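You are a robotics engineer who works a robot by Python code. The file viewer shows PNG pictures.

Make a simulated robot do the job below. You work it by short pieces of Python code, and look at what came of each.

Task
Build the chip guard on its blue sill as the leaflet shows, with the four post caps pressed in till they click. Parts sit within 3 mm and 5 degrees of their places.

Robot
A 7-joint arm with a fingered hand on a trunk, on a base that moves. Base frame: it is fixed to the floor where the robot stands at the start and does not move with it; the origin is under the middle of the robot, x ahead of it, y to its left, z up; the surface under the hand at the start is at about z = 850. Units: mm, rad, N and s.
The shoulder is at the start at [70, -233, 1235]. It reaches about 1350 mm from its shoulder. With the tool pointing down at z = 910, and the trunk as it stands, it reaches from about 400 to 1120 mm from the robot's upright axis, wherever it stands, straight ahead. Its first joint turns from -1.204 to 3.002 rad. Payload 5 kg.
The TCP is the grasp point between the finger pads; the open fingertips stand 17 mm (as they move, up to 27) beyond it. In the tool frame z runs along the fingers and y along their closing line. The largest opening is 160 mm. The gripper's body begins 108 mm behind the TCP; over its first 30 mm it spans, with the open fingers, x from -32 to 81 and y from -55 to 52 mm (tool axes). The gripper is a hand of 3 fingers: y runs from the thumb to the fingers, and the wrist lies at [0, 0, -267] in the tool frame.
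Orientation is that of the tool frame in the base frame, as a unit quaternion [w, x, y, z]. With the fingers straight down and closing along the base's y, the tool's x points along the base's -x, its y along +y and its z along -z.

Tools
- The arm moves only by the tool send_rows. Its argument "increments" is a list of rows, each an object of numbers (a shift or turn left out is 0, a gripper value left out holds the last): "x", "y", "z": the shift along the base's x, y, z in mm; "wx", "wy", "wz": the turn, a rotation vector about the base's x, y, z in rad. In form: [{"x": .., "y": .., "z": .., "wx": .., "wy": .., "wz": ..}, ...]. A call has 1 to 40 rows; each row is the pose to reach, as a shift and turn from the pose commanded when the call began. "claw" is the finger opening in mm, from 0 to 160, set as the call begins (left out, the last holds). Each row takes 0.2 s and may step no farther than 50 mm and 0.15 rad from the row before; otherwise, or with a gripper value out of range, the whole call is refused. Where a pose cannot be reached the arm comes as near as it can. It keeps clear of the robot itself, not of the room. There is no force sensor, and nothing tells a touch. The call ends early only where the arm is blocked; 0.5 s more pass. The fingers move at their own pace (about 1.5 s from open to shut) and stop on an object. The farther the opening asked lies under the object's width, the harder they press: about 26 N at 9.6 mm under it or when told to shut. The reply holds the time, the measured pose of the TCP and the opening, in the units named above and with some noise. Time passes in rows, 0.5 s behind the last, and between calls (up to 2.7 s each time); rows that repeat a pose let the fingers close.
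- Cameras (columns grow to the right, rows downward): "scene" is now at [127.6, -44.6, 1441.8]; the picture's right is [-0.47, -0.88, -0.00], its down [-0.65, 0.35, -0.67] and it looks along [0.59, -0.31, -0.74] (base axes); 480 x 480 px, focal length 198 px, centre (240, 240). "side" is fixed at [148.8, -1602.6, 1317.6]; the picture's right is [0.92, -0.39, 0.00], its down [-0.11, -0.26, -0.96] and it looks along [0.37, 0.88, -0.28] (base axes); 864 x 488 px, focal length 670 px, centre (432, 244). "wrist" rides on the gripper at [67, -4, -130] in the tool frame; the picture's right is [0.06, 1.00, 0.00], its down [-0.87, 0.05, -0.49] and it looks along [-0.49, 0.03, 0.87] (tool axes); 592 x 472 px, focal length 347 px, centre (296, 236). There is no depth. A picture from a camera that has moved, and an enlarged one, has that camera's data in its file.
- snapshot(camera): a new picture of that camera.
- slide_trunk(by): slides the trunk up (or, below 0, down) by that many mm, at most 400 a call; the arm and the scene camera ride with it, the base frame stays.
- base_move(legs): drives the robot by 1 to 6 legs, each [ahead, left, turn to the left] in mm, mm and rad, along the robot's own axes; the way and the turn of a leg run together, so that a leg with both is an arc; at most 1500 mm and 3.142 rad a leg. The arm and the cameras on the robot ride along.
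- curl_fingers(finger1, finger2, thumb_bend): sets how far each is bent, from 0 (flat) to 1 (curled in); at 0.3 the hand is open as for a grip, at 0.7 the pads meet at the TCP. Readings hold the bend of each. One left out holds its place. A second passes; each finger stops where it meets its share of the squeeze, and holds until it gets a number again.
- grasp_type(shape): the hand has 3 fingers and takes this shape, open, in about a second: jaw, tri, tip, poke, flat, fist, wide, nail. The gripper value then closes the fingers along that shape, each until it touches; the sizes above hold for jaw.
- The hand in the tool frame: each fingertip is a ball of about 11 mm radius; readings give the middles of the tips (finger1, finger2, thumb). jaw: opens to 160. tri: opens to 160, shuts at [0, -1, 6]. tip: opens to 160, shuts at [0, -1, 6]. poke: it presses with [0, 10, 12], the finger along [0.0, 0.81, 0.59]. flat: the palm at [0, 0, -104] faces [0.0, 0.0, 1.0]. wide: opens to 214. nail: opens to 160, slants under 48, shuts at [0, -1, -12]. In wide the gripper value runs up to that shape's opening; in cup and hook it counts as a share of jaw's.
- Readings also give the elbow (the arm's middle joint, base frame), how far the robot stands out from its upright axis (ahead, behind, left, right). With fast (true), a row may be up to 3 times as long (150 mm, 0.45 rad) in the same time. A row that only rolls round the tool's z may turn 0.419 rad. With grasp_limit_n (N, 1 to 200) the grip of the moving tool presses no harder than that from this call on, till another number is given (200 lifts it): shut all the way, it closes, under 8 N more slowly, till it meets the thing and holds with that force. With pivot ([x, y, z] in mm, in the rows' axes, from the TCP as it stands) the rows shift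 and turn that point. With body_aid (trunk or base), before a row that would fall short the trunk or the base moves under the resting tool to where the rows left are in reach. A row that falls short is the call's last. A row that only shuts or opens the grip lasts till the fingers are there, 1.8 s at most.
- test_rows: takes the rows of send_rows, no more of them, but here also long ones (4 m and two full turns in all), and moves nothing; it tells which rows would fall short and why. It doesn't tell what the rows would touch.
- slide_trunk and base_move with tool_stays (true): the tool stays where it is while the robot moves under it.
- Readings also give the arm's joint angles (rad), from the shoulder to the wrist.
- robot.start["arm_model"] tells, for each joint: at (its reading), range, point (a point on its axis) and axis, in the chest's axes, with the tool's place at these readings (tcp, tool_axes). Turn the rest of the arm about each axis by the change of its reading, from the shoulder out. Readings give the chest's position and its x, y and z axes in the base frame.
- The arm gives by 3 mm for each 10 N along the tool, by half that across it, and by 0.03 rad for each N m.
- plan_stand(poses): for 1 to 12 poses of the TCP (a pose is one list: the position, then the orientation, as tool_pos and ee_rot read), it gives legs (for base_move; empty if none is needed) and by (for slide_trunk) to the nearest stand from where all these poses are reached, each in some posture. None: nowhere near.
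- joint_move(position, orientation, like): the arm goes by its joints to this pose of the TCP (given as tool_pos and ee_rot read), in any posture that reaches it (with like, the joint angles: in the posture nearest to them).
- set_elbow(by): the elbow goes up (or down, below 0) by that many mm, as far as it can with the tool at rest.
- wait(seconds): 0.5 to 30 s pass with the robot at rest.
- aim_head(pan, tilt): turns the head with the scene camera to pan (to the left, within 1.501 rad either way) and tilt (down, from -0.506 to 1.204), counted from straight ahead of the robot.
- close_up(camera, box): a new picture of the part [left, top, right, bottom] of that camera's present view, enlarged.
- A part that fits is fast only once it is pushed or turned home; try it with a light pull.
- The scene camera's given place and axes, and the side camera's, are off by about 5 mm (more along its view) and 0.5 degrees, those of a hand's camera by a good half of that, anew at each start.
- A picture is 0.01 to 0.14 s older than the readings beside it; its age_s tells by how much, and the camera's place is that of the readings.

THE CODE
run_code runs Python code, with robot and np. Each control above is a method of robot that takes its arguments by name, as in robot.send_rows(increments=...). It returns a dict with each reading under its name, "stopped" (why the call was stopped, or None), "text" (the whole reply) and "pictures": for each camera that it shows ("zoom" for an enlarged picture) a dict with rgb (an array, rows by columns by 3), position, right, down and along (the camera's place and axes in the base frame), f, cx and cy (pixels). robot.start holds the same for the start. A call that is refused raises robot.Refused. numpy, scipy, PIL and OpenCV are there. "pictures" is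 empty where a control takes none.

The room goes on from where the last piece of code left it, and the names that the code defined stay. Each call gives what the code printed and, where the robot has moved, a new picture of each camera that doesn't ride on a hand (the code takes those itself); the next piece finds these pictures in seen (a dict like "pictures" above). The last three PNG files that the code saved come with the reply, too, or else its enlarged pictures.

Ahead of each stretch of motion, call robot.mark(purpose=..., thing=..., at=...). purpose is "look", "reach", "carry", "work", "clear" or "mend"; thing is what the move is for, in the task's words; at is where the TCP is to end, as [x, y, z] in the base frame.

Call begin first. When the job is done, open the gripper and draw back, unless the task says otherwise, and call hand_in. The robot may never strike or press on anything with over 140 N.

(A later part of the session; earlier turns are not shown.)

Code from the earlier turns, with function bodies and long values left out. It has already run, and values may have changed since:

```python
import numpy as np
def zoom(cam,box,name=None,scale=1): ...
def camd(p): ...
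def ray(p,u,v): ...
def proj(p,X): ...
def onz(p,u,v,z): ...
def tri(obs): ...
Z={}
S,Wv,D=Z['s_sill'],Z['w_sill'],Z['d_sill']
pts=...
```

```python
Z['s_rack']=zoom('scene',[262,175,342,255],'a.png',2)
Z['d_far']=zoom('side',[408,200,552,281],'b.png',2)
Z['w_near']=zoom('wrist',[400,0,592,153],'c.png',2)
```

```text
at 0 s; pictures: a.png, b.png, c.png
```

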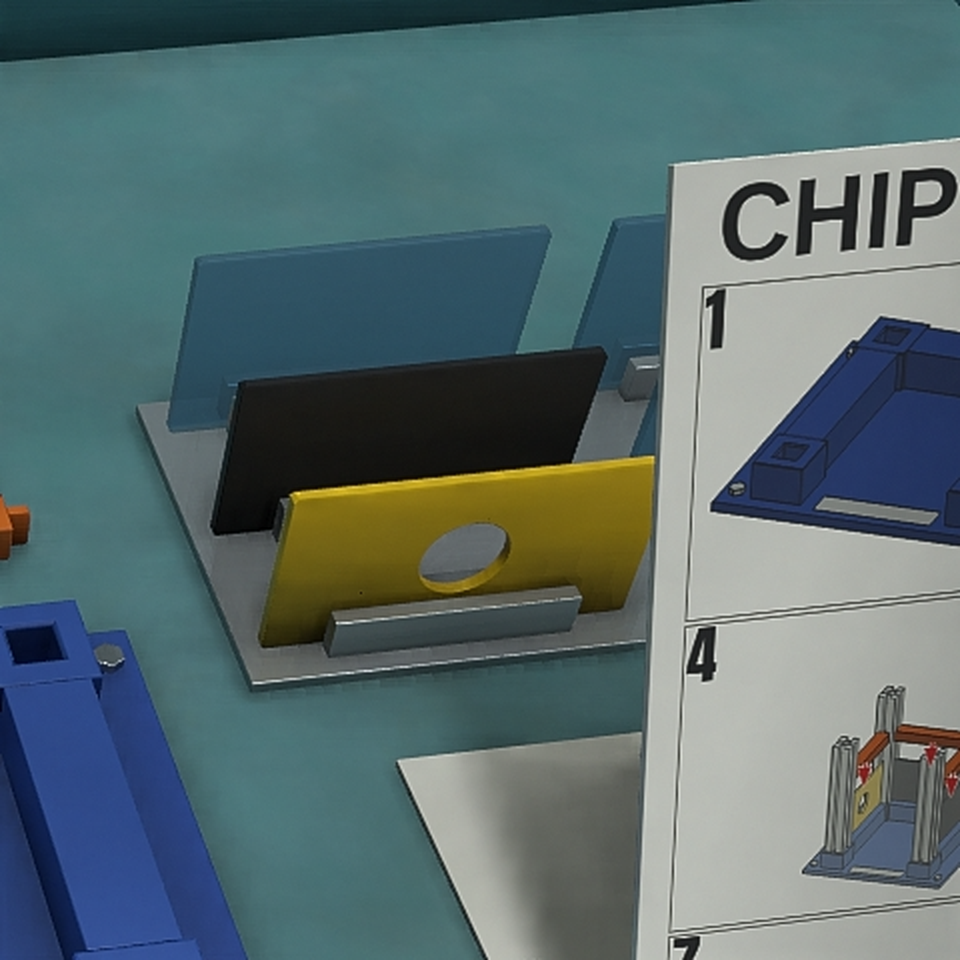

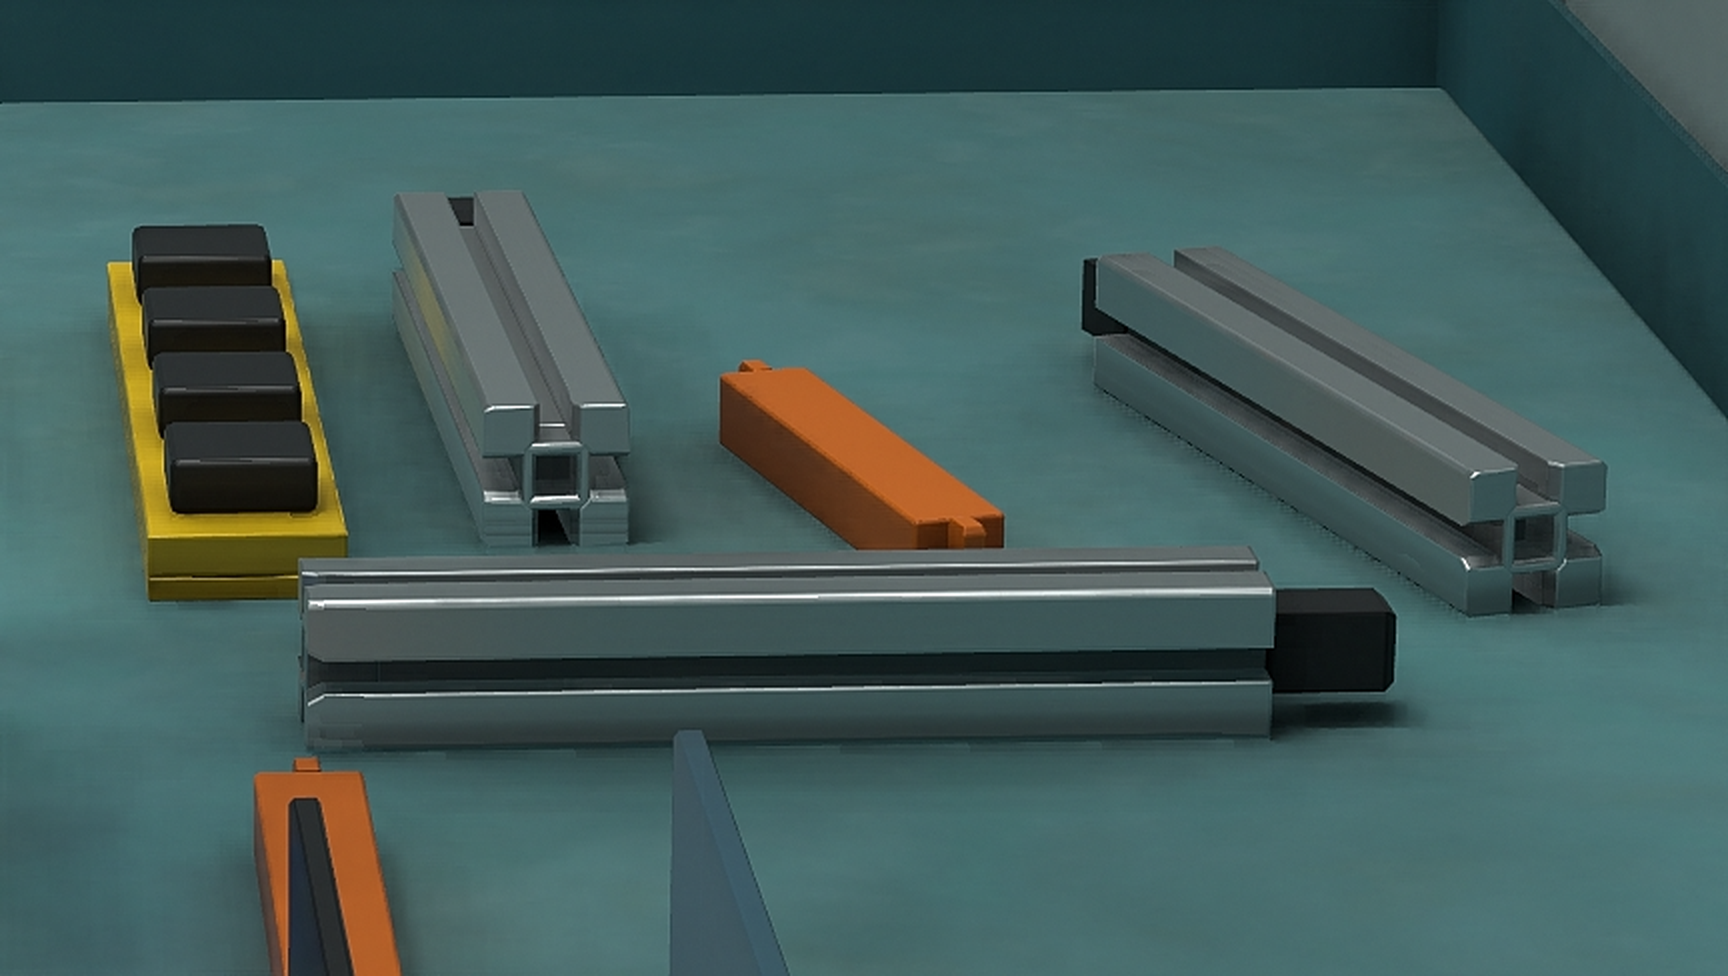

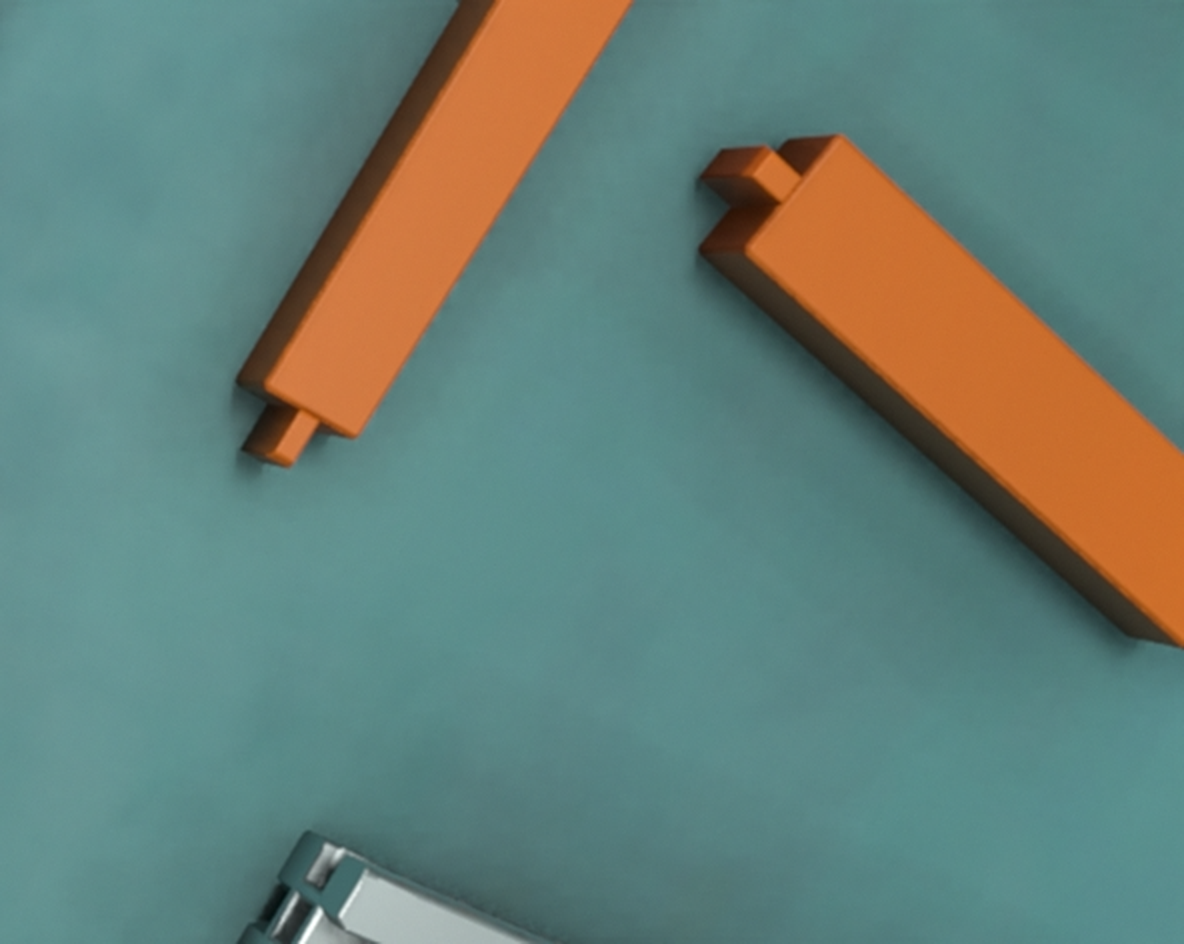

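```python
lib=r'''
import numpy as np, cv2
from PIL import Image, ImageDraw
from scipy.spatial.transform import Rotation as Rot
from scipy.optimize import least_squares
from scipy.ndimage import map_coordinates, gaussian_filter
def Rz(t): return np.array([[np.cos(t),-np.sin(t),0],[np.sin(t),np.cos(t),0],[0,0,1.]])
def rv(w): return Rot.from_rotvec(w).as_matrix()
def q2R(q): return Rot.from_quat([q[1],q[2],q[3],q[0]]).as_matrix()
def R2q(R):
    q=Rot.from_matrix(R).as_quat(); return [float(q[3]),float(q[0]),float(q[1]),float(q[2])]
def corr(p,P):
    c=p['cam']
    R=np.stack([p['right'],p['down'],p['along']],1)
    U,_,Vt=np.linalg.svd(R);R=U@Vt
    t=np.array([P[c+'_t'+k] for k in 'xyz']); w=np.array([P[c+'_r'+k] for k in 'xyz'])*1e-3
    pos=p['position']+R@t
    R2=R@rv(w)
    q=dict(p); q.update(position=pos,right=R2[:,0],down=R2[:,1],along=R2[:,2]); return q
def objpt(P,o,a,b,h):
    t=np.radians(P[o+'_yaw'])
    return np.array([P[o+'_x']+a*np.cos(t)-b*np.sin(t),P[o+'_y']+a*np.sin(t)+b*np.cos(t),P['z0']+h])
'''
exec(lib)
for k in Z: Z[k]['cam']={'s':'scene','w':'wrist','d':'side'}[k[0]]
P={}
for c in ['scene','side','wrist']:
    for k in ['tx','ty','tz','rx','ry','rz']: P[c+'_'+k]=0.
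P.update(z0=850,sa=146,sb=146,hb=18.5,hs=36,rL=114,rw=18,rh=16,pL=170,pw=30)
OBS=[]
def ob(pic,u,v,fn,w=1): OBS.append((pic,u/2,v/2,fn,w))
def blk(ia,ib,ca,cb,h=None): return lambda P: objpt(P,'S',ia*P['sa']/2+ca*P['hb'],ib*P['sb']/2+cb*P['hb'],P['hs'])
for nm,o in pts.items():
    if nm[0]=='p': continue
    ib=1 if nm[1]=='L' else -1; ca=1 if nm[3]=='f' else -1; cb=1 if nm[4]=='l' else -1
    for p,u,v in o: ob(p,u,v,blk(1,ib,ca,cb))
for (u,v),(ib,ca,cb) in zip([(179,569),(303,555),(321,658),(190,673),(671,509),(794,495),(831,596),(705,610)],[(1,1,1),(1,1,-1),(1,-1,-1),(1,-1,1),(-1,1,1),(-1,1,-1),(-1,-1,-1),(-1,-1,1)]):
    ob(S,u,v,blk(-1,ib,ca,cb))
def rail(o,pic,L):
    for u,v,a,b,h in L: ob(Z[pic],u,v,(lambda P,a=a,b=b,h=h: objpt(P,o,a*P['rL']/2,b*P['rw']/2,h*P['rh'])))
def post(o,pic,L):
    for u,v,a,b,h in L: ob(Z[pic],u,v,(lambda P,a=a,b=b,h=h: objpt(P,o,a*P['pL'],b*P['pw']/2,h*P['pw'])),0.6)
rail('R1','s_sill',[(288,80,1,-1,1),(602,51,-1,-1,1),(612,85,-1,1,1),(293,116,1,1,1),(295,144,1,1,0),(610,114,-1,1,0)])
rail('R1','w_sill',[(121,422,-1,1,1),(108,490,-1,-1,1),(504,654,1,-1,1),(527,590,1,1,1),(142,415,-1,1,0),(530,582,1,1,0)])
rail('R1','d_sill',[(1550,415,1,1,1),(1658,412,1,-1,1),(1699,629,-1,-1,1),(1699,712,-1,-1,0)])
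rail('R2','s_sill',[(85,856,1,-1,1),(504,811,-1,-1,1),(513,870,-1,1,1),(88,918,1,1,1),(93,942,1,1,0),(512,895,-1,1,0)])
rail('R3','s_near',[(843,372,1,1,1),(907,368,1,-1,1),(901,702,-1,-1,1),(830,709,-1,1,1),(836,734,-1,1,0),(906,727,-1,-1,0)])
rail('R3','w_near',[(267,390,1,-1,1),(357,436,1,1,1),(236,381,1,-1,0)])
rail('R3','d_sill',[(692,155,1,1,1),(688,181,1,-1,1)])
rail('R4','s_near',[(298,518,1,-1,1),(700,520,-1,-1,1),(687,576,-1,1,1),(280,575,1,1,1),(297,601,1,1,0),(697,603,-1,1,0)])
rail('R4','w_near',[(842,136,-1,1,1),(748,251,-1,-1,1),(699,249,-1,-1,0)])
rail('R4','d_sill',[(467,101,-1,-1,1)])
rail('R5','s_near',[(231,807,1,-1,1),(679,750,-1,-1,1),(676,813,-1,1,1),(218,873,1,1,1),(239,898,1,1,0),(687,837,-1,1,0)])
rail('R6','s_far',[(350,398,1,-1,1),(646,332,-1,-1,1),(657,363,-1,1,1),(356,430,1,1,1),(661,388,-1,1,0)])
rail('R6','w_far',[(350,473,-1,1,1),(344,515,-1,-1,1),(651,559,1,-1,1),(664,518,1,1,1),(353,452,-1,1,0),(656,496,1,1,0)])
rail('R6','d_far',[(721,373,1,1,1),(806,368,1,-1,1),(1003,514,-1,-1,1),(917,522,-1,1,1)])
post('P1','s_far',[(819,233,0,1,1),(889,228,0,-1,1),(847,527,-1,1,1),(928,522,-1,-1,1),(855,589,-1,1,0),(934,583,-1,-1,0)])
post('P1','w_far',[(47,524,0,-1,1),(119,548,0,1,1),(239,75,-1,-1,1),(329,109,-1,1,1)])
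post('P1','d_far',[(1254,546,0,1,1),(1274,590,0,-1,1),(1271,737,0,-1,0),(299,560,-1,1,1),(308,603,-1,-1,1),(306,749,-1,-1,0)])
post('P2','s_near',[(126,225,0,-1,1),(110,293,0,1,1),(146,352,0,1,0),(713,149,-1,-1,1),(714,212,-1,1,1),(731,270,-1,1,0)])
post('P2','d_sill',[(988,30,-1,1,1),(1135,28,-1,-1,1),(992,168,-1,1,0),(1137,165,-1,-1,0)])
post('P3','s_far',[(38,488,0,-1,1),(28,540,0,1,1),(53,596,0,1,0),(548,429,-1,-1,1),(553,479,-1,1,1),(562,535,-1,1,0)])
post('P3','d_far',[(394,194,0,1,1),(524,191,0,-1,1),(484,408,-1,1,1),(628,405,-1,-1,1),(484,546,-1,1,0),(628,543,-1,-1,0)])
post('P3','w_far',[(529,415,-1,-1,1),(566,349,-1,1,1)])
post('P4','s_far',[(247,233,0,-1,1),(256,272,0,1,1),(275,329,0,1,0),(680,136,-1,-1,1),(697,171,-1,1,1),(705,226,-1,1,0)])
post('P4','w_far',[(182,739,-1,-1,1),(631,787,0,-1,1),(648,737,0,1,1),(186,689,-1,1,1),(192,636,-1,1,0),(634,686,0,1,0)])
post('P4','d_far',[(1097,257,0,1,1),(1222,247,0,-1,1),(1470,474,-1,1,1),(1606,463,-1,-1,1),(1466,615,-1,1,0),(1601,603,-1,-1,0)])
init={'S':(530,-300,-20),'R1':(680,-360,70),'R2':(420,-190,70),'R3':(520,-110,-30),'R4':(530,-10,60),'R5':(450,20,70),'R6':(870,-200,80),'P1':(880,-350,-20),'P2':(680,80,70),'P3':(850,-10,70),'P4':(1020,-170,80)}
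for o,(x,y,t) in init.items(): P[o+'_x']=x;P[o+'_y']=y;P[o+'_yaw']=t
PRI={}
for c,s,a in [('scene',4,6),('side',4,6),('wrist',2.2,3.5)]:
    for k in 'xyz': PRI[c+'_t'+k]=(0,s*(1.5 if k=='z' else 1)); PRI[c+'_r'+k]=(0,a)
def solve(P,OBS,keys,PRI,extra=None,verbose=True):
    x0=np.array([P[k] for k in keys],float)
    def res(x):
        Q=dict(P);Q.update(zip(keys,x)); out=[];cache={}
        for pic,u,v,fn,w in OBS:
            if id(pic) not in cache: cache[id(pic)]=corr(pic,Q)
            out.extend((proj(cache[id(pic)],fn(Q))-[u,v])*w)
        for k,(m,s) in PRI.items():
            if k in keys: out.append((Q[k]-m)/s)
        if extra: out.extend(extra(Q))
        return np.array(out)
    r=least_squares(res,x0,loss='soft_l1',f_scale=1.5)
    Q=dict(P);Q.update(zip(keys,map(float,r.x)))
    sd=np.sqrt(np.diag(np.linalg.pinv(r.jac.T@r.jac)))
    if verbose:
        print('rms',np.sqrt(np.mean(r.fun[:2*len(OBS)]**2)),'max',np.abs(r.fun[:2*len(OBS)]).max())
        print(', '.join(f'{k}={Q[k]:.2f}({s:.2f})' for k,s in zip(keys,sd)))
    return Q,r
P,r=solve(P,OBS,list(P),PRI)
```

```text
rms 0.5891373063613559 max 2.5284167675701497
scene_tx=0.52(2.48), scene_ty=1.10(2.28), scene_tz=-9.71(3.78), scene_rx=-3.12(1.50), scene_ry=3.74(2.35), scene_rz=0.77(1.91), side_tx=0.27(3.20), side_ty=-0.61(2.75), side_tz=2.61(5.86), side_rx=-0.66(0.83), side_ry=2.18(2.30), side_rz=-1.91(1.04), wrist_tx=-0.62(2.01), wrist_ty=0.23(1.87), wrist_tz=1.72(2.73), wrist_rx=-0.61(2.22), wrist_ry=-4.98(2.67), wrist_rz=-3.78(2.21), z0=853.39(2.92), sa=149.27(0.77), sb=149.07(0.73), hb=18.60(0.12), hs=32.66(0.29), rL=116.74(0.56), rw=18.92(0.18), rh=14.59(0.20), pL=182.62(0.90), pw=28.88(0.23), S_x=530.73(2.33), S_y=-304.09(2.14), S_yaw=-19.69(0.15), R1_x=673.53(2.43), R1_y=-385.25(2.22), R1_yaw=70.05(0.20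), R2_x=416.02(2.47), R2_y=-188.50(2.28), R2_yaw=68.85(0.29), R3_x=533.06(2.50), R3_y=-94.01(2.52), R3_yaw=-21.40(0.25), R4_x=578.69(2.62), R4_y=4.99(2.84), R4_yaw=61.60(0.27), R5_x=500.55(2.63), R5_y=34.51(2.90), R5_yaw=70.26(0.28), R6_x=885.48(3.07), R6_y=-170.66(2.66), R6_yaw=83.48(0.23), P1_x=893.32(2.99), P1_y=-323.92(2.50), P1_yaw=-19.68(0.27), P2_x=728.75(3.04), P2_y=79.63(3.18), P2_yaw=72.31(0.32), P3_x=873.40(3.24), P3_y=5.20(3.08), P3_yaw=72.15(0.23), P4_x=993.35(3.52), P4_y=-102.64(2.95), P4_yaw=85.27(0.24)
at 0 s; pictures: none, as the robot has not moved
```

```python
AM=robot.start['arm_model']
q_at=np.array(AM['at']); qlim=np.array(AM['range']); Jp=np.array(AM['point']); Ja=np.array(AM['axis']); Ja/=np.linalg.norm(Ja,axis=1)[:,None]
tcp0=np.array(AM['tcp']); Rt0=np.array(AM['tool_axes']).T
U_,_,V_=np.linalg.svd(Rt0);Rt0=U_@V_
chest0=np.array(robot.start['chest position']); Rc0=np.array(robot.start['chest axes']).T
def fk(q,chest=None,Rc=None):
    chest=chest0 if chest is None else chest; Rc=Rc0 if Rc is None else Rc
    R=Rc.copy();t=chest.copy();ps=[];ax=[]
    for i in range(7):
        ps.append(R@Jp[i]+t);ax.append(R@Ja[i])
        Ri=rv(Ja[i]*(q[i]-q_at[i]))
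        t=t+R@(Jp[i]-Ri@Jp[i]);R=R@Ri
    return R@tcp0+t,R@Rt0,np.array(ps),np.array(ax)
print(fk(q_at))
Z['d_leaf']=zoom('side',[150,150,450,460],'a.png',2);Z['d_leaf']['cam']='side'
Z['d_hand']=zoom('side',[330,0,470,160],'b.png',2);Z['d_hand']['cam']='side'
Z['d_body']=zoom('side',[0,0,400,300],'c.png',1.5);Z['d_body']['cam']='side'
sc=dict(robot.start['pictures']['scene'],cam='scene'); sd=dict(robot.start['pictures']['side'],cam='side')
scc=corr(sc,P);sdc=corr(sd,P)
Sr=corr(Z['s_rack'],P)
print('leaf top-left',tri([(Sr,668/2,165/2),(sdc,324,222)]))
print('leaf base back-left',onz(Sr,397/2,762/2,P['z0']+2),onz(sdc,370,310,P['z0']+2))
print('leaf base front-left',onz(scc,314,278,P['z0']+2))
print('leaf base right',onz(sdc,205,440,P['z0']+2),onz(sdc,361,436,P['z0']+2))
print('table',[onz(sdc,u,v,P['z0']) for u,v in [(177,450),(722,432),(528,207),(304,209)]])
```

```text
(array([ 633.59, -266.84, 1147.94]), array([[-1.,  0.,  0.],
       [ 0.,  1., -0.],
       [-0., -0., -1.]]), array([[  68.91, -144.91, 1234.66],
       [  68.91, -232.91, 1234.68],
       [ 151.32, -354.07, 1317.75],
       [ 372.46, -613.14, 1517.63],
       [ 588.78, -247.04, 1495.8 ],
       [ 632.78, -265.89, 1414.66],
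       [ 632.98, -266.05, 1359.65]]), array([[ 0.  , -1.  ,  0.  ],
       [ 0.71,  0.  , -0.7 ],
       [ 0.49, -0.72,  0.49],
       [-0.42,  0.3 ,  0.86],
       [ 0.79, -0.34,  0.51],
       [ 0.39,  0.92, -0.  ],
       [ 0.  , -0.  , -1.  ]]))
leaf top-left (array([ 445.14, -509.83, 1064.53]), [np.float64(45.18020483267974), np.float64(45.18020483267971)])
leaf base back-left [ 494.5  -496.65  855.39] [ 494.19 -499.39  855.39]
leaf base front-left [ 317.09 -436.38  855.39]
leaf base right [ 176.43 -827.53  855.39] [ 355.41 -892.99  855.39]
table [array([ 143.64, -833.59,  853.39]), array([  778.85, -1057.22,   853.39]), array([1197.7 ,  119.27,  853.39]), array([562.06, 352.33, 853.39])]
at 0 s; pictures: a.png, b.png, c.png
```

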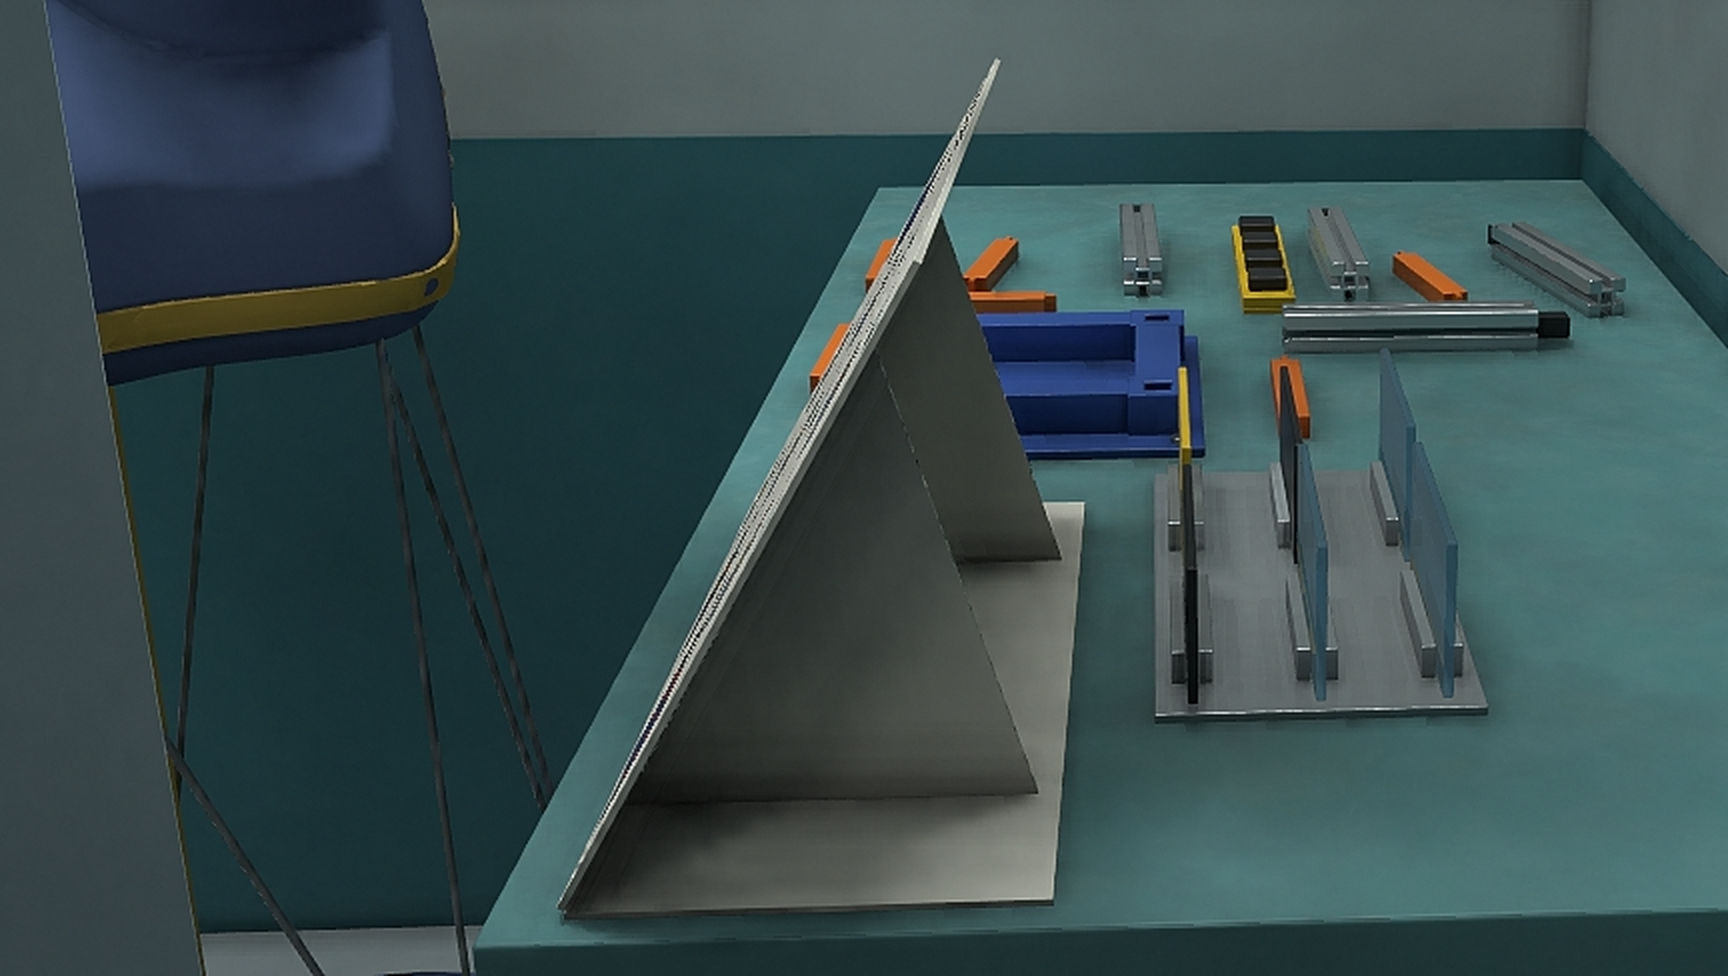

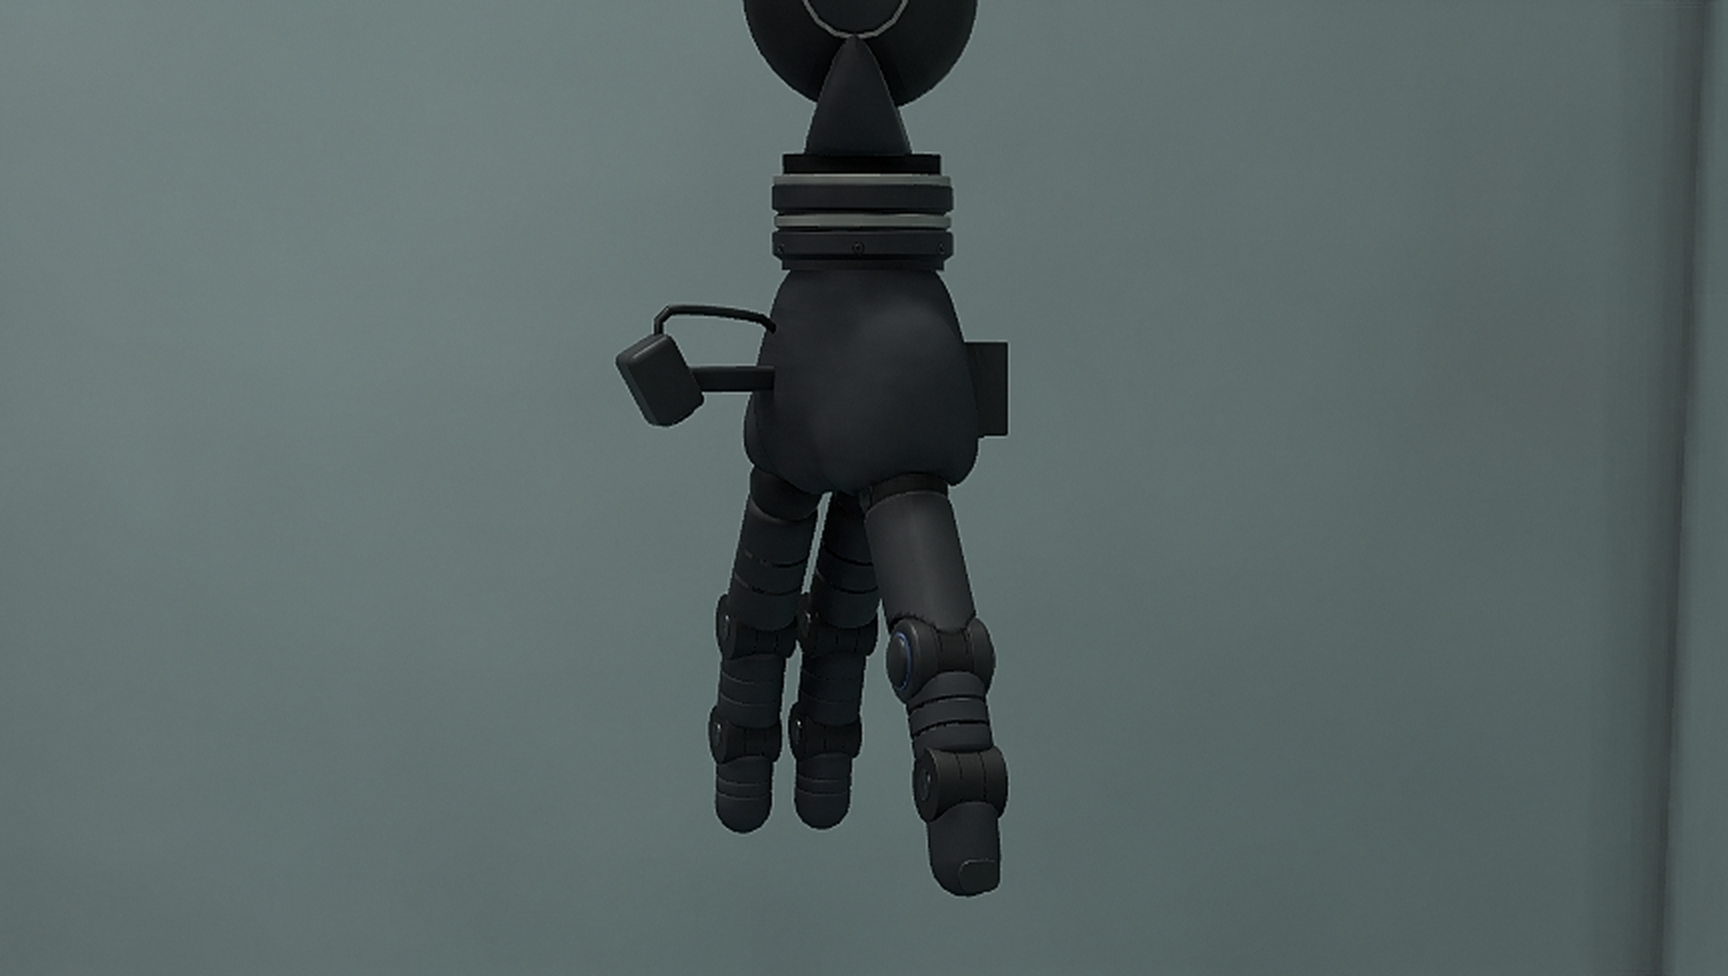

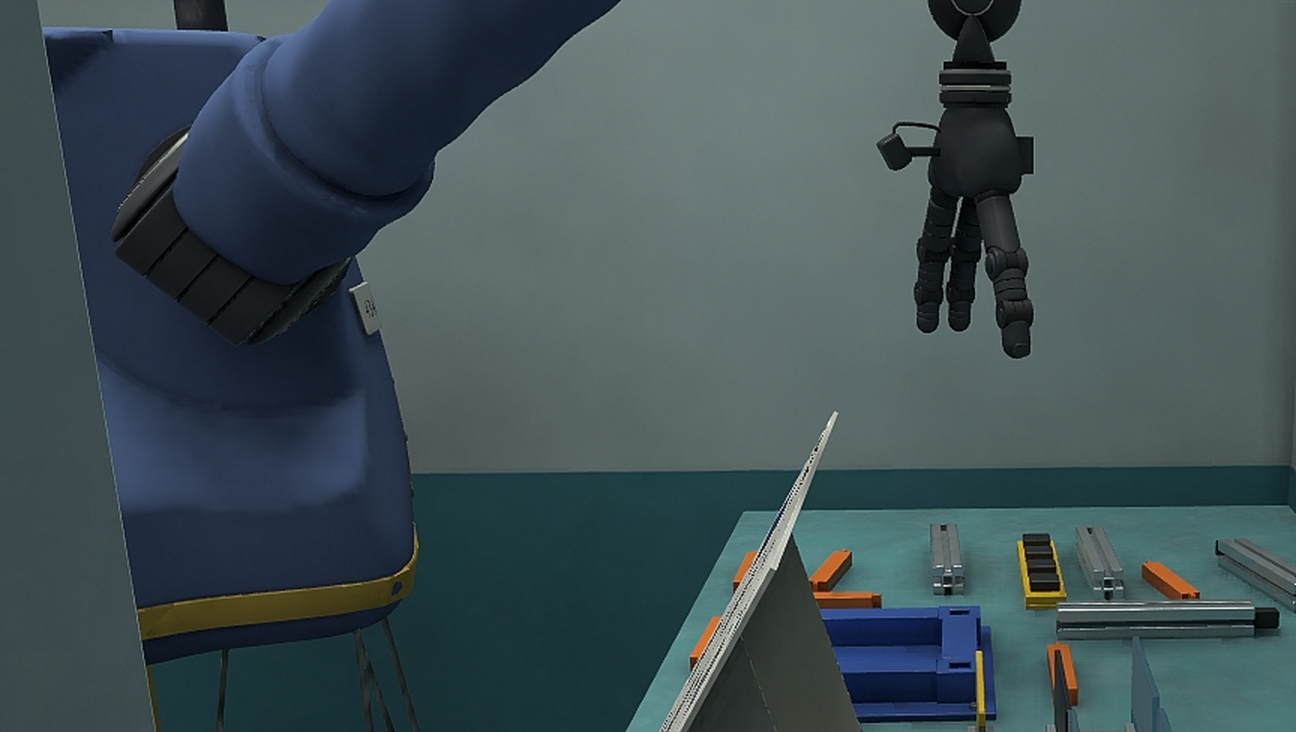

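```python
LT=tri([(Sr,668/2,165/2),(sdc,342,169)]);print('leaf top-left',LT)
yaw=np.radians(P['S_yaw']); eu=np.array([np.cos(yaw),np.sin(yaw),0]); ev=np.array([-np.sin(yaw),np.cos(yaw),0]); ez=np.array([0,0,1.])
Sc=np.array([P['S_x'],P['S_y'],0])
def uv(X): X=np.asarray(X)-Sc; return np.array([X@eu,X@ev,X@ez])
def XYZ(u,v,z): return Sc+u*eu+v*ev+z*ez
print('uv leaf top',uv(LT[0]),'base',uv([494.5,-497,855]),uv([317,-436,855]),uv([176,-827,855]),uv([355,-893,855]))
print('table',[uv(x) for x in [[143.6,-833.6,853],[778.8,-1057,853],[1197,119,853],[562,352,853]]])
print('robot',uv([0,0,0]),'shoulder',uv([69,-233,1235]))
def ik(pos,R,q0,chest=None,it=100,Rc=None,wq=None):
    q=np.array(q0,float)
    for i in range(it):
        p,Rr,ps,ax=fk(q,chest,Rc)
        e=np.r_[pos-p,300*Rot.from_matrix(R@Rr.T).as_rotvec()]
        if np.linalg.norm(e)<0.05: break
        J=np.r_[np.cross(ax,p-ps).T,300*ax.T]
        free=np.ones(7,bool)
        for k in range(3):
            Jf=J*free
            dq=Jf.T@np.linalg.solve(Jf@Jf.T+100*np.eye(6),e)
            bad=((q<=qlim[:,0]+1e-6)&(dq<0))|((q>=qlim[:,1]-1e-6)&(dq>0))
            if not bad.any(): break
            free&=~bad
        dq*=min(1,0.3/np.abs(dq).max()) if np.abs(dq).max()>0 else 1
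        q=np.clip(q+dq,qlim[:,0],qlim[:,1])
    return q,np.linalg.norm(e)
def frame(x,z):
    x=np.array(x,float);z=np.array(z,float);z/=np.linalg.norm(z);x-=z*(x@z);x/=np.linalg.norm(x)
    return np.stack([x,np.cross(z,x),z],1)
rng=np.random.default_rng(0)
def allsol(pos,R,chest=None,n=40):
    out=[]
    for i in range(n):
        q,e=ik(pos,R,rng.uniform(qlim[:,0],qlim[:,1]),chest,60)
        if e<0.5: out.append(q)
    return out
def marg(q): return np.minimum(q-qlim[:,0],qlim[:,1]-q).min()
socks={'BL':(75,75),'BR':(75,-75),'FL':(-75,75),'FR':(-75,-75)}
import time;t0=time.time()
for dz in [0,250]:
  for dn,d in [('+u',eu),('-v',-ev),('+v',ev)]:
    for s,(a,b) in socks.items():
        sol=allsol(XYZ(a,b,1025),frame(ez,d),chest0+[0,0,dz],16)
        if sol:
            q=max(sol,key=marg);print(dz,dn,s,len(sol),q,round(marg(q),2),'elbow',fk(q,chest0+[0,0,dz])[2][3])
        else: print(dz,dn,s,'none')
print(time.time()-t0)
```

```text
leaf top-left (array([ 455.95, -481.72, 1116.68]), [np.float64(0.4676007439525685), np.float64(0.4676007439525907)])
uv leaf top [ -10.57 -192.44 1116.68] base [  30.87 -193.84  855.  ] [-156.8 -196.2  855. ] [-157.84 -611.85  855.  ] [  32.93 -613.69  855.  ]
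table [array([-186.12, -628.98,  853.  ]), array([ 487.21, -625.33,  853.  ]), array([484.79, 622.81, 853.  ]), array([-191.59,  628.27,  853.  ])]
robot [-602.15  107.52    0.  ] shoulder [-458.69  -88.62 1235.  ]
0 +u BL none
0 +u BR none
0 +u FL none
0 +u FR none
0 -v BL none
0 -v BR none
0 -v FL none
0 -v FR none
0 +v BL 2 [ 2.02  1.45 -2.56  2.14  0.33  0.6   2.85] 0.0 elbow [ 162.38 -787.83 1244.91]
0 +v BR 4 [ 1.79  1.73 -2.19  2.05  0.07  0.9   2.79] 0.21 elbow [  18.39 -792.46 1201.09]
0 +v FL 6 [-0.27  0.66  0.49  2.42 -1.02  0.47  2.59] 0.09 elbow [ -14.54 -593.32  810.47]
0 +v FR 6 [-0.69  0.84  0.8   2.3  -0.85  0.82  2.51] 0.21 elbow [-136.65 -670.07  945.82]
250 +u BL 7 [-0.28  0.32 -0.56  2.18  1.   -0.2   1.46] 0.33 elbow [ -49.54 -388.84  956.97]
250 +u BR 6 [-0.42  0.63 -0.46  2.24  1.03 -0.25  1.74] 0.28 elbow [ -91.71 -549.02 1047.54]
250 +u FL 2 [-0.62  0.13 -0.51  2.31  0.82  0.06  1.34] 0.2 elbow [-231.34 -285.52 1011.49]
250 +u FR 4 [-0.52  0.73 -0.8   2.36  1.37 -0.03  1.65] 0.1 elbow [-125.46 -585.69 1091.52]
250 -v BL none
250 -v BR none
250 -v FL none
250 -v FR none
250 +v BL 3 [ 0.09  1.15 -0.66  1.85 -0.17  0.74  2.36] 0.64 elbow [ 122.08 -736.44 1238.87]
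250 +v BR 2 [-0.14  1.32 -0.54  1.76  0.02  0.99  2.44] 0.56 elbow [  79.76 -772.57 1325.2 ]
250 +v FL 3 [ 0.88  1.34 -1.96  2.08  0.47  0.61  2.4 ] 0.43 elbow [ 185.22 -771.67 1370.67]
250 +v FR 5 [ 0.77  1.52 -1.9   1.98  0.53  0.89  2.46] 0.53 elbow [ 104.21 -792.02 1430.55]
14.322839736938477
at 0 s; pictures: none, as the robot has not moved
```

```python
for o in ['P1','P2','P3','P4']:
    print(o,'shoulder',uv(objpt(P,o,0,0,15)),'top',uv(objpt(P,o,-P['pL'],0,15)))
for o in ['R1','R2','R3','R4','R5','R6']: print(o,uv(objpt(P,o,0,0,7)),P[o+'_yaw']-P['S_yaw'])
def skew(a): return np.array([[0,-a[2],a[1]],[a[2],0,-a[0]],[-a[1],a[0],0]])
JK=[skew(a) for a in Ja];JK2=[k@k for k in JK]
def fkb(q):  # chest frame, batch
    n=len(q);R=np.tile(np.eye(3),(n,1,1));t=np.zeros((n,3));ps=[];ax=[]
    for i in range(7):
        ps.append(R@Jp[i]+t);ax.append(R@Ja[i]);d=(q[:,i]-q_at[i])[:,None,None]
        Ri=np.eye(3)+np.sin(d)*JK[i]+(1-np.cos(d))*JK2[i]
        t=t+np.einsum('nij,nj->ni',R,Jp[i]-Ri@Jp[i]);R=R@Ri
    return R@tcp0+t,R@Rt0,np.stack(ps,1),np.stack(ax,1)
def ikb(pos,R,q,it=50):
    for i in range(it):
        p,Rr,ps,ax=fkb(q)
        e=np.c_[pos-p,300*Rot.from_matrix(R@Rr.transpose(0,2,1)).as_rotvec()]
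        J=np.concatenate([np.cross(ax,p[:,None]-ps),300*ax],2).transpose(0,2,1)
        free=np.ones(q.shape,bool)
        for k in range(2):
            Jf=J*free[:,None,:]
            dq=np.einsum('nji,nj->ni',Jf,np.linalg.solve(Jf@Jf.transpose(0,2,1)+100*np.eye(6),e[...,None])[...,0])
            free&=~(((q<=qlim[:,0]+1e-6)&(dq<0))|((q>=qlim[:,1]-1e-6)&(dq>0)))
        dq*=np.minimum(1,0.4/(np.abs(dq).max(1,keepdims=True)+1e-12))
        q=np.clip(q+dq,qlim[:,0],qlim[:,1])
    return q,np.linalg.norm(e,axis=1)
def best(pos,R,bx,by,hd,dz,n=40):
    Rb=Rz(hd);c=np.array([bx,by,1234+dz])
    q,e=ikb(Rb.T@(pos-c),Rb.T@R,rng.uniform(qlim[:,0],qlim[:,1],(n,7)),40)
    q=q[e<1]
    if not len(q): return -1,None,None
    m=np.minimum(q-qlim[:,0],qlim[:,1]-q).min(1);i=m.argmax()
    ps=fkb(q[i:i+1])[2][0]
    return m[i],q[i],ps@Rb.T+c
def postgrasp(o,d=140):
    a=objpt(P,o,1,0,0)-objpt(P,o,0,0,0)
    return objpt(P,o,-d,0,27),frame(-a,-ez)
poses=[postgrasp(o) for o in ['P1','P2','P3','P4']]+[(XYZ(a-12,b,1026),frame(ez,eu)) for a,b in socks.values()]
t0=time.time()
for du,dv,hd,dz in [(0,0,0,200),(0,0,0,300),(-100,0,0,100),(-100,0,0,200),(-100,100,0,200),(-150,100,0,100),(-150,100,0,200),(-150,200,0,100),(-150,200,0,200),(-200,200,0,100),(-100,100,-.34,200),(-100,200,-.34,200),(-150,200,-.34,100),(-100,0,0.3,200),(-100,100,0.3,200)]:
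    b=du*eu+dv*ev
    print(du,dv,hd,dz,np.array([best(p,R,b[0],b[1],hd,dz)[0] for p,R in poses]))
print(time.time()-t0)
```

```text
P1 shoulder [348.07 103.48 868.39] top [165.45 103.46 868.39]
P2 shoulder [ 57.17 428.   868.39] top [ 63.54 245.49 868.39]
P3 shoulder [218.44 406.65 868.39] top [224.29 224.13 868.39]
P4 shoulder [367.71 345.52 868.39] top [414.83 169.09 868.39]
R1 [161.79 -28.31 860.39] 89.732996956487
R2 [-146.95   70.19  860.39] 88.54045435024466
R3 [-68.58 198.58 860.39] -1.7101510954888681
R4 [-58.97 307.16 860.39] 81.28313061668489
R5 [-142.49  308.64  860.39] 89.94473976493566
R6 [289.06 245.14 860.39] 103.1722433781033
0 0 0 200 [0.35 0.38 0.25 0.36 0.23 0.17 0.1  0.04]
0 0 0 300 [0.29 0.44 0.46 0.37 0.42 0.37 0.3  0.25]
-100 0 0 100 [ 0.37  0.36  0.15  0.28  0.2   0.15  0.   -1.  ]
-100 0 0 200 [0.36 0.43 0.29 0.16 0.35 0.29 0.17 0.12]
-100 100 0 200 [0.41 0.27 0.39 0.25 0.29 0.33 0.13 0.13]
-150 100 0 100 [0.27 0.23 0.24 0.38 0.25 0.25 0.   0.01]
-150 100 0 200 [0.27 0.37 0.36 0.19 0.39 0.38 0.18 0.19]
-150 200 0 100 [0.14 0.3  0.32 0.35 0.23 0.32 0.   0.09]
-150 200 0 200 [0.39 0.25 0.35 0.2  0.38 0.45 0.18 0.24]
-200 200 0 100 [ 0.33  0.28  0.14 -1.    0.34  0.39  0.07  0.16]
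-100 100 -0.34 200 [ 0.39  0.36  0.15 -1.    0.41  0.42  0.22  0.2 ]
-100 200 -0.34 200 [ 0.32  0.41  0.37 -1.    0.42  0.44  0.2   0.26]
-150 200 -0.34 100 [ 0.25  0.24  0.36 -1.    0.37  0.42  0.1   0.16]
-100 0 0.3 200 [0.33 0.4  0.31 0.36 0.26 0.24 0.1  0.08]
-100 100 0.3 200 [0.39 0.32 0.33 0.35 0.24 0.27 0.07 0.11]
6.404059648513794
at 0 s; pictures: none, as the robot has not moved
```

```python
def mkrow(dp,w): return dict(x=float(dp[0]),y=float(dp[1]),z=float(dp[2]),wx=float(w[0]),wy=float(w[1]),wz=float(w[2]))
p0=np.array(robot.start['tool_pos']);R0=q2R(robot.start['ee_rot'])
def rel(p,R,p0,R0): return mkrow(p-p0,Rot.from_matrix(R@R0.T).as_rotvec())
dzv=np.array([0,0,290.])
for o,s in [('P1','BR'),('P4','FR')]:
    pg,Rg=postgrasp(o);a,b=socks[s]
    seq=[(pg+[0,0,100],Rg),(pg,Rg),(pg+[0,0,150],Rg),(XYZ(a-12,b,1100),frame(ez,eu)),(XYZ(a-12,b,1026),frame(ez,eu)),(XYZ(a-72,b,1026),frame(ez,eu))]
    r=robot.test_rows(increments=[rel(p-dzv,R,p0,R0) for p,R in seq])
    print(r['text']);print([k for k in r])
r=robot.plan_stand(poses=[list(map(float,p))+R2q(R) for p,R in poses]);print(r['text'])
for (p,R) in poses:
    m,q,ps=best(p,R,0,0,0,290,200);print(round(m,2),q,'elbow',ps[3],'w',ps[4])
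```

```text
would fall short: row 4, 5, 6 (row 4: joint 3, 5 at its end (1 is at the shoulder); short by 135.0 mm and 1.78 rad; another posture of the arm reaches the last pose; with body_aid the robot looks for a place from which the rows are in reach)
fingertips at the last pose, as now bent (base frame): [[484.0, -462.0, 752.0], [484.0, -462.0, 722.0], [543.0, -290.0, 737.0]]
['stopped', 'text', 'would fall short', 'fingertips at the last pose, as now bent (base frame)', 'pictures']
would fall short: row 4, 5, 6 (row 4: joint 3, 5 at its end (1 is at the shoulder); short by 287.0 mm and 1.065 rad; another posture of the arm reaches the last pose; with body_aid the robot looks for a place from which the rows are in reach)
fingertips at the last pose, as now bent (base frame): [[342.0, -411.0, 752.0], [342.0, -411.0, 722.0], [402.0, -239.0, 737.0]]
['stopped', 'text', 'would fall short', 'fingertips at the last pose, as now bent (base frame)', 'pictures']
legs: [[75.0, 0.0, 0.0]]
by: 200.0
0.44 [ 1.46  0.67 -2.04  1.56 -1.03 -0.07  1.23] elbow [ 522.17 -550.53 1462.08] w [ 766.95 -281.23 1241.05]
0.43 [ 1.47  0.38 -2.08  1.7  -1.04 -0.15  0.03] elbow [ 594.39 -407.91 1458.3 ] w [ 699.69  -57.68 1240.26]
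0.45 [ 1.5   0.37 -2.12  1.36 -0.99  0.05 -0.24] elbow [ 597.59 -402.42 1470.02] w [ 826.19 -125.53 1241.19]
0.43 [ 1.43  0.27 -2.13  0.76 -1.04  0.32 -0.87] elbow [ 607.13 -346.15 1429.19] w [ 964.72 -218.3  1236.64]
0.4 [-0.29  0.34 -0.59  2.11  1.02 -0.15  1.53] elbow [ -58.09 -395.93 1002.99] w [ 276.66 -132.95 1012.01]
0.35 [-0.42  0.64 -0.52  2.16  1.07 -0.19  1.8 ] elbow [ -92.92 -549.27 1091.68] w [ 225.21 -278.78 1008.5 ]
0.29 [-0.47  0.36 -0.78  2.22  1.18  0.05  1.46] elbow [-149.76 -400.34 1035.11] w [ 134.21  -83.11 1031.11]
0.24 [-0.63  0.62 -0.65  2.28  1.21  0.03  1.72] elbow [-186.35 -536.98 1128.44] w [  83.92 -223.39 1028.91]
at 0 s; pictures: scene, side
```

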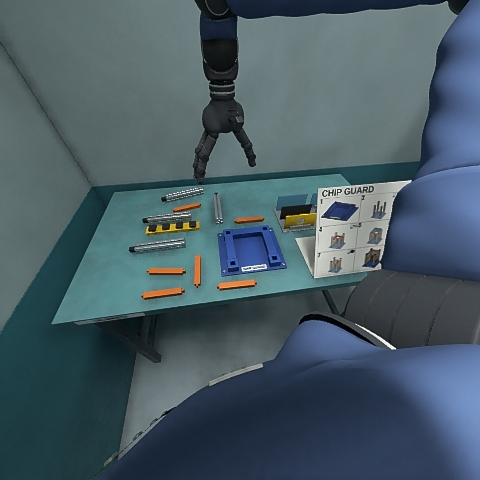

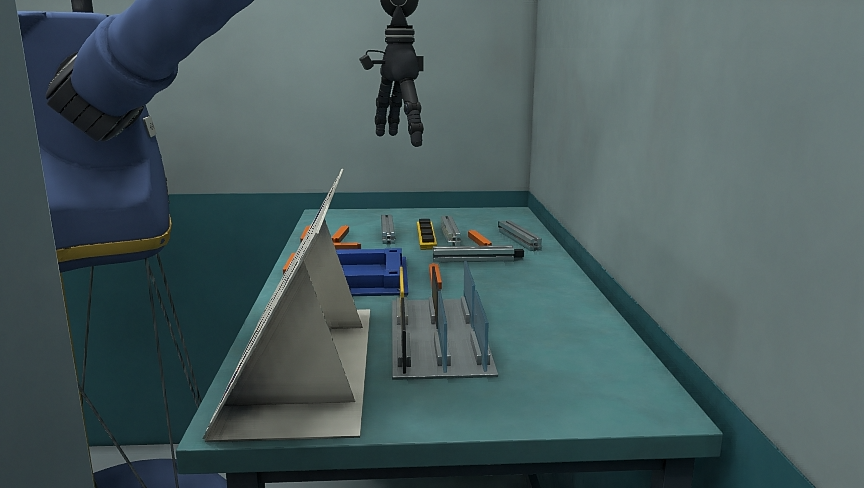

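```python
robot.mark(purpose='reach',thing='post',at=[638.6,-272.2,1144.2])
r=robot.slide_trunk(by=290,tool_stays=True)
print(r['text'])
```

```text
time: 4.7
tool_pos: [638.9, -272.2, 1143.6]
ee_rot: [-0.001, 0.0, 1.0, 0.001]
grip_width: 160.0
shape: jaw
bend: [0.3, 0.3, 0.3]
fingertips: [[15.2, 89.5, 7.1], [-14.9, 90.3, 6.8], [0.3, -91.8, 5.0]]
joint angles: [1.979, 0.812, -2.164, 2.129, -1.183, 0.084, 1.25]
elbow: [453.3, -619.3, 1662.8]
trunk travel left (down, up): [-915.0, 25.0]
robot x, y, heading: [1.9, -1.1, -0.001]
stands out: [698.0, 280.0, 280.0, 722.0]
chest position: [5.5, -7.1, 1521.2]
chest axes: [[1.0, 0.0, -0.0042], [0.0, 1.0, 0.0044], [0.0042, -0.0044, 1.0]]
head pan, tilt: [-0.489, 0.827]
at 5 s; pictures: scene, side
```

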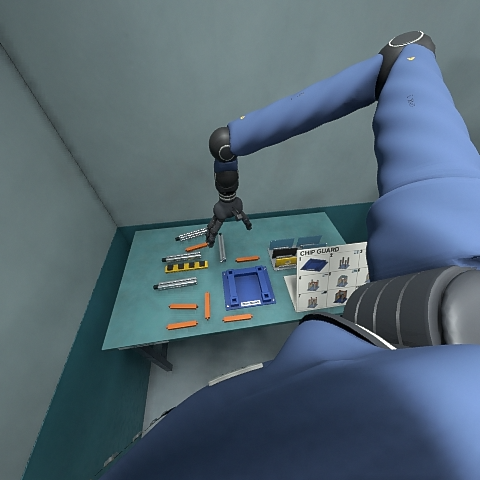

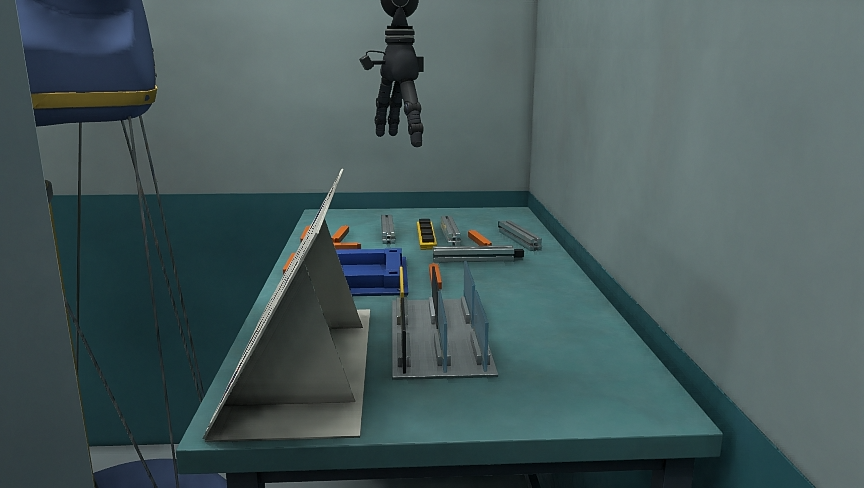

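```python
zoom('scene',[325,238,375,288],'a.png',2)
zoom('side',[0,0,300,488],'b.png',1.5)
zoom('scene',[262,228,342,308],'c.png',2)
print({k:v for k,v in seen['scene'].items() if k!='rgb'})
```

```text
{'position': array([ 129.4,  -46. , 1729. ]), 'right': array([-0.47, -0.88, -0.  ]), 'down': array([-0.65,  0.35, -0.67]), 'along': array([ 0.59, -0.31, -0.74]), 'f': 197.5, 'cx': 240.0, 'cy': 240.0, 'age_s': 0.033}
at 5 s; pictures: a.png, b.png, c.png
```

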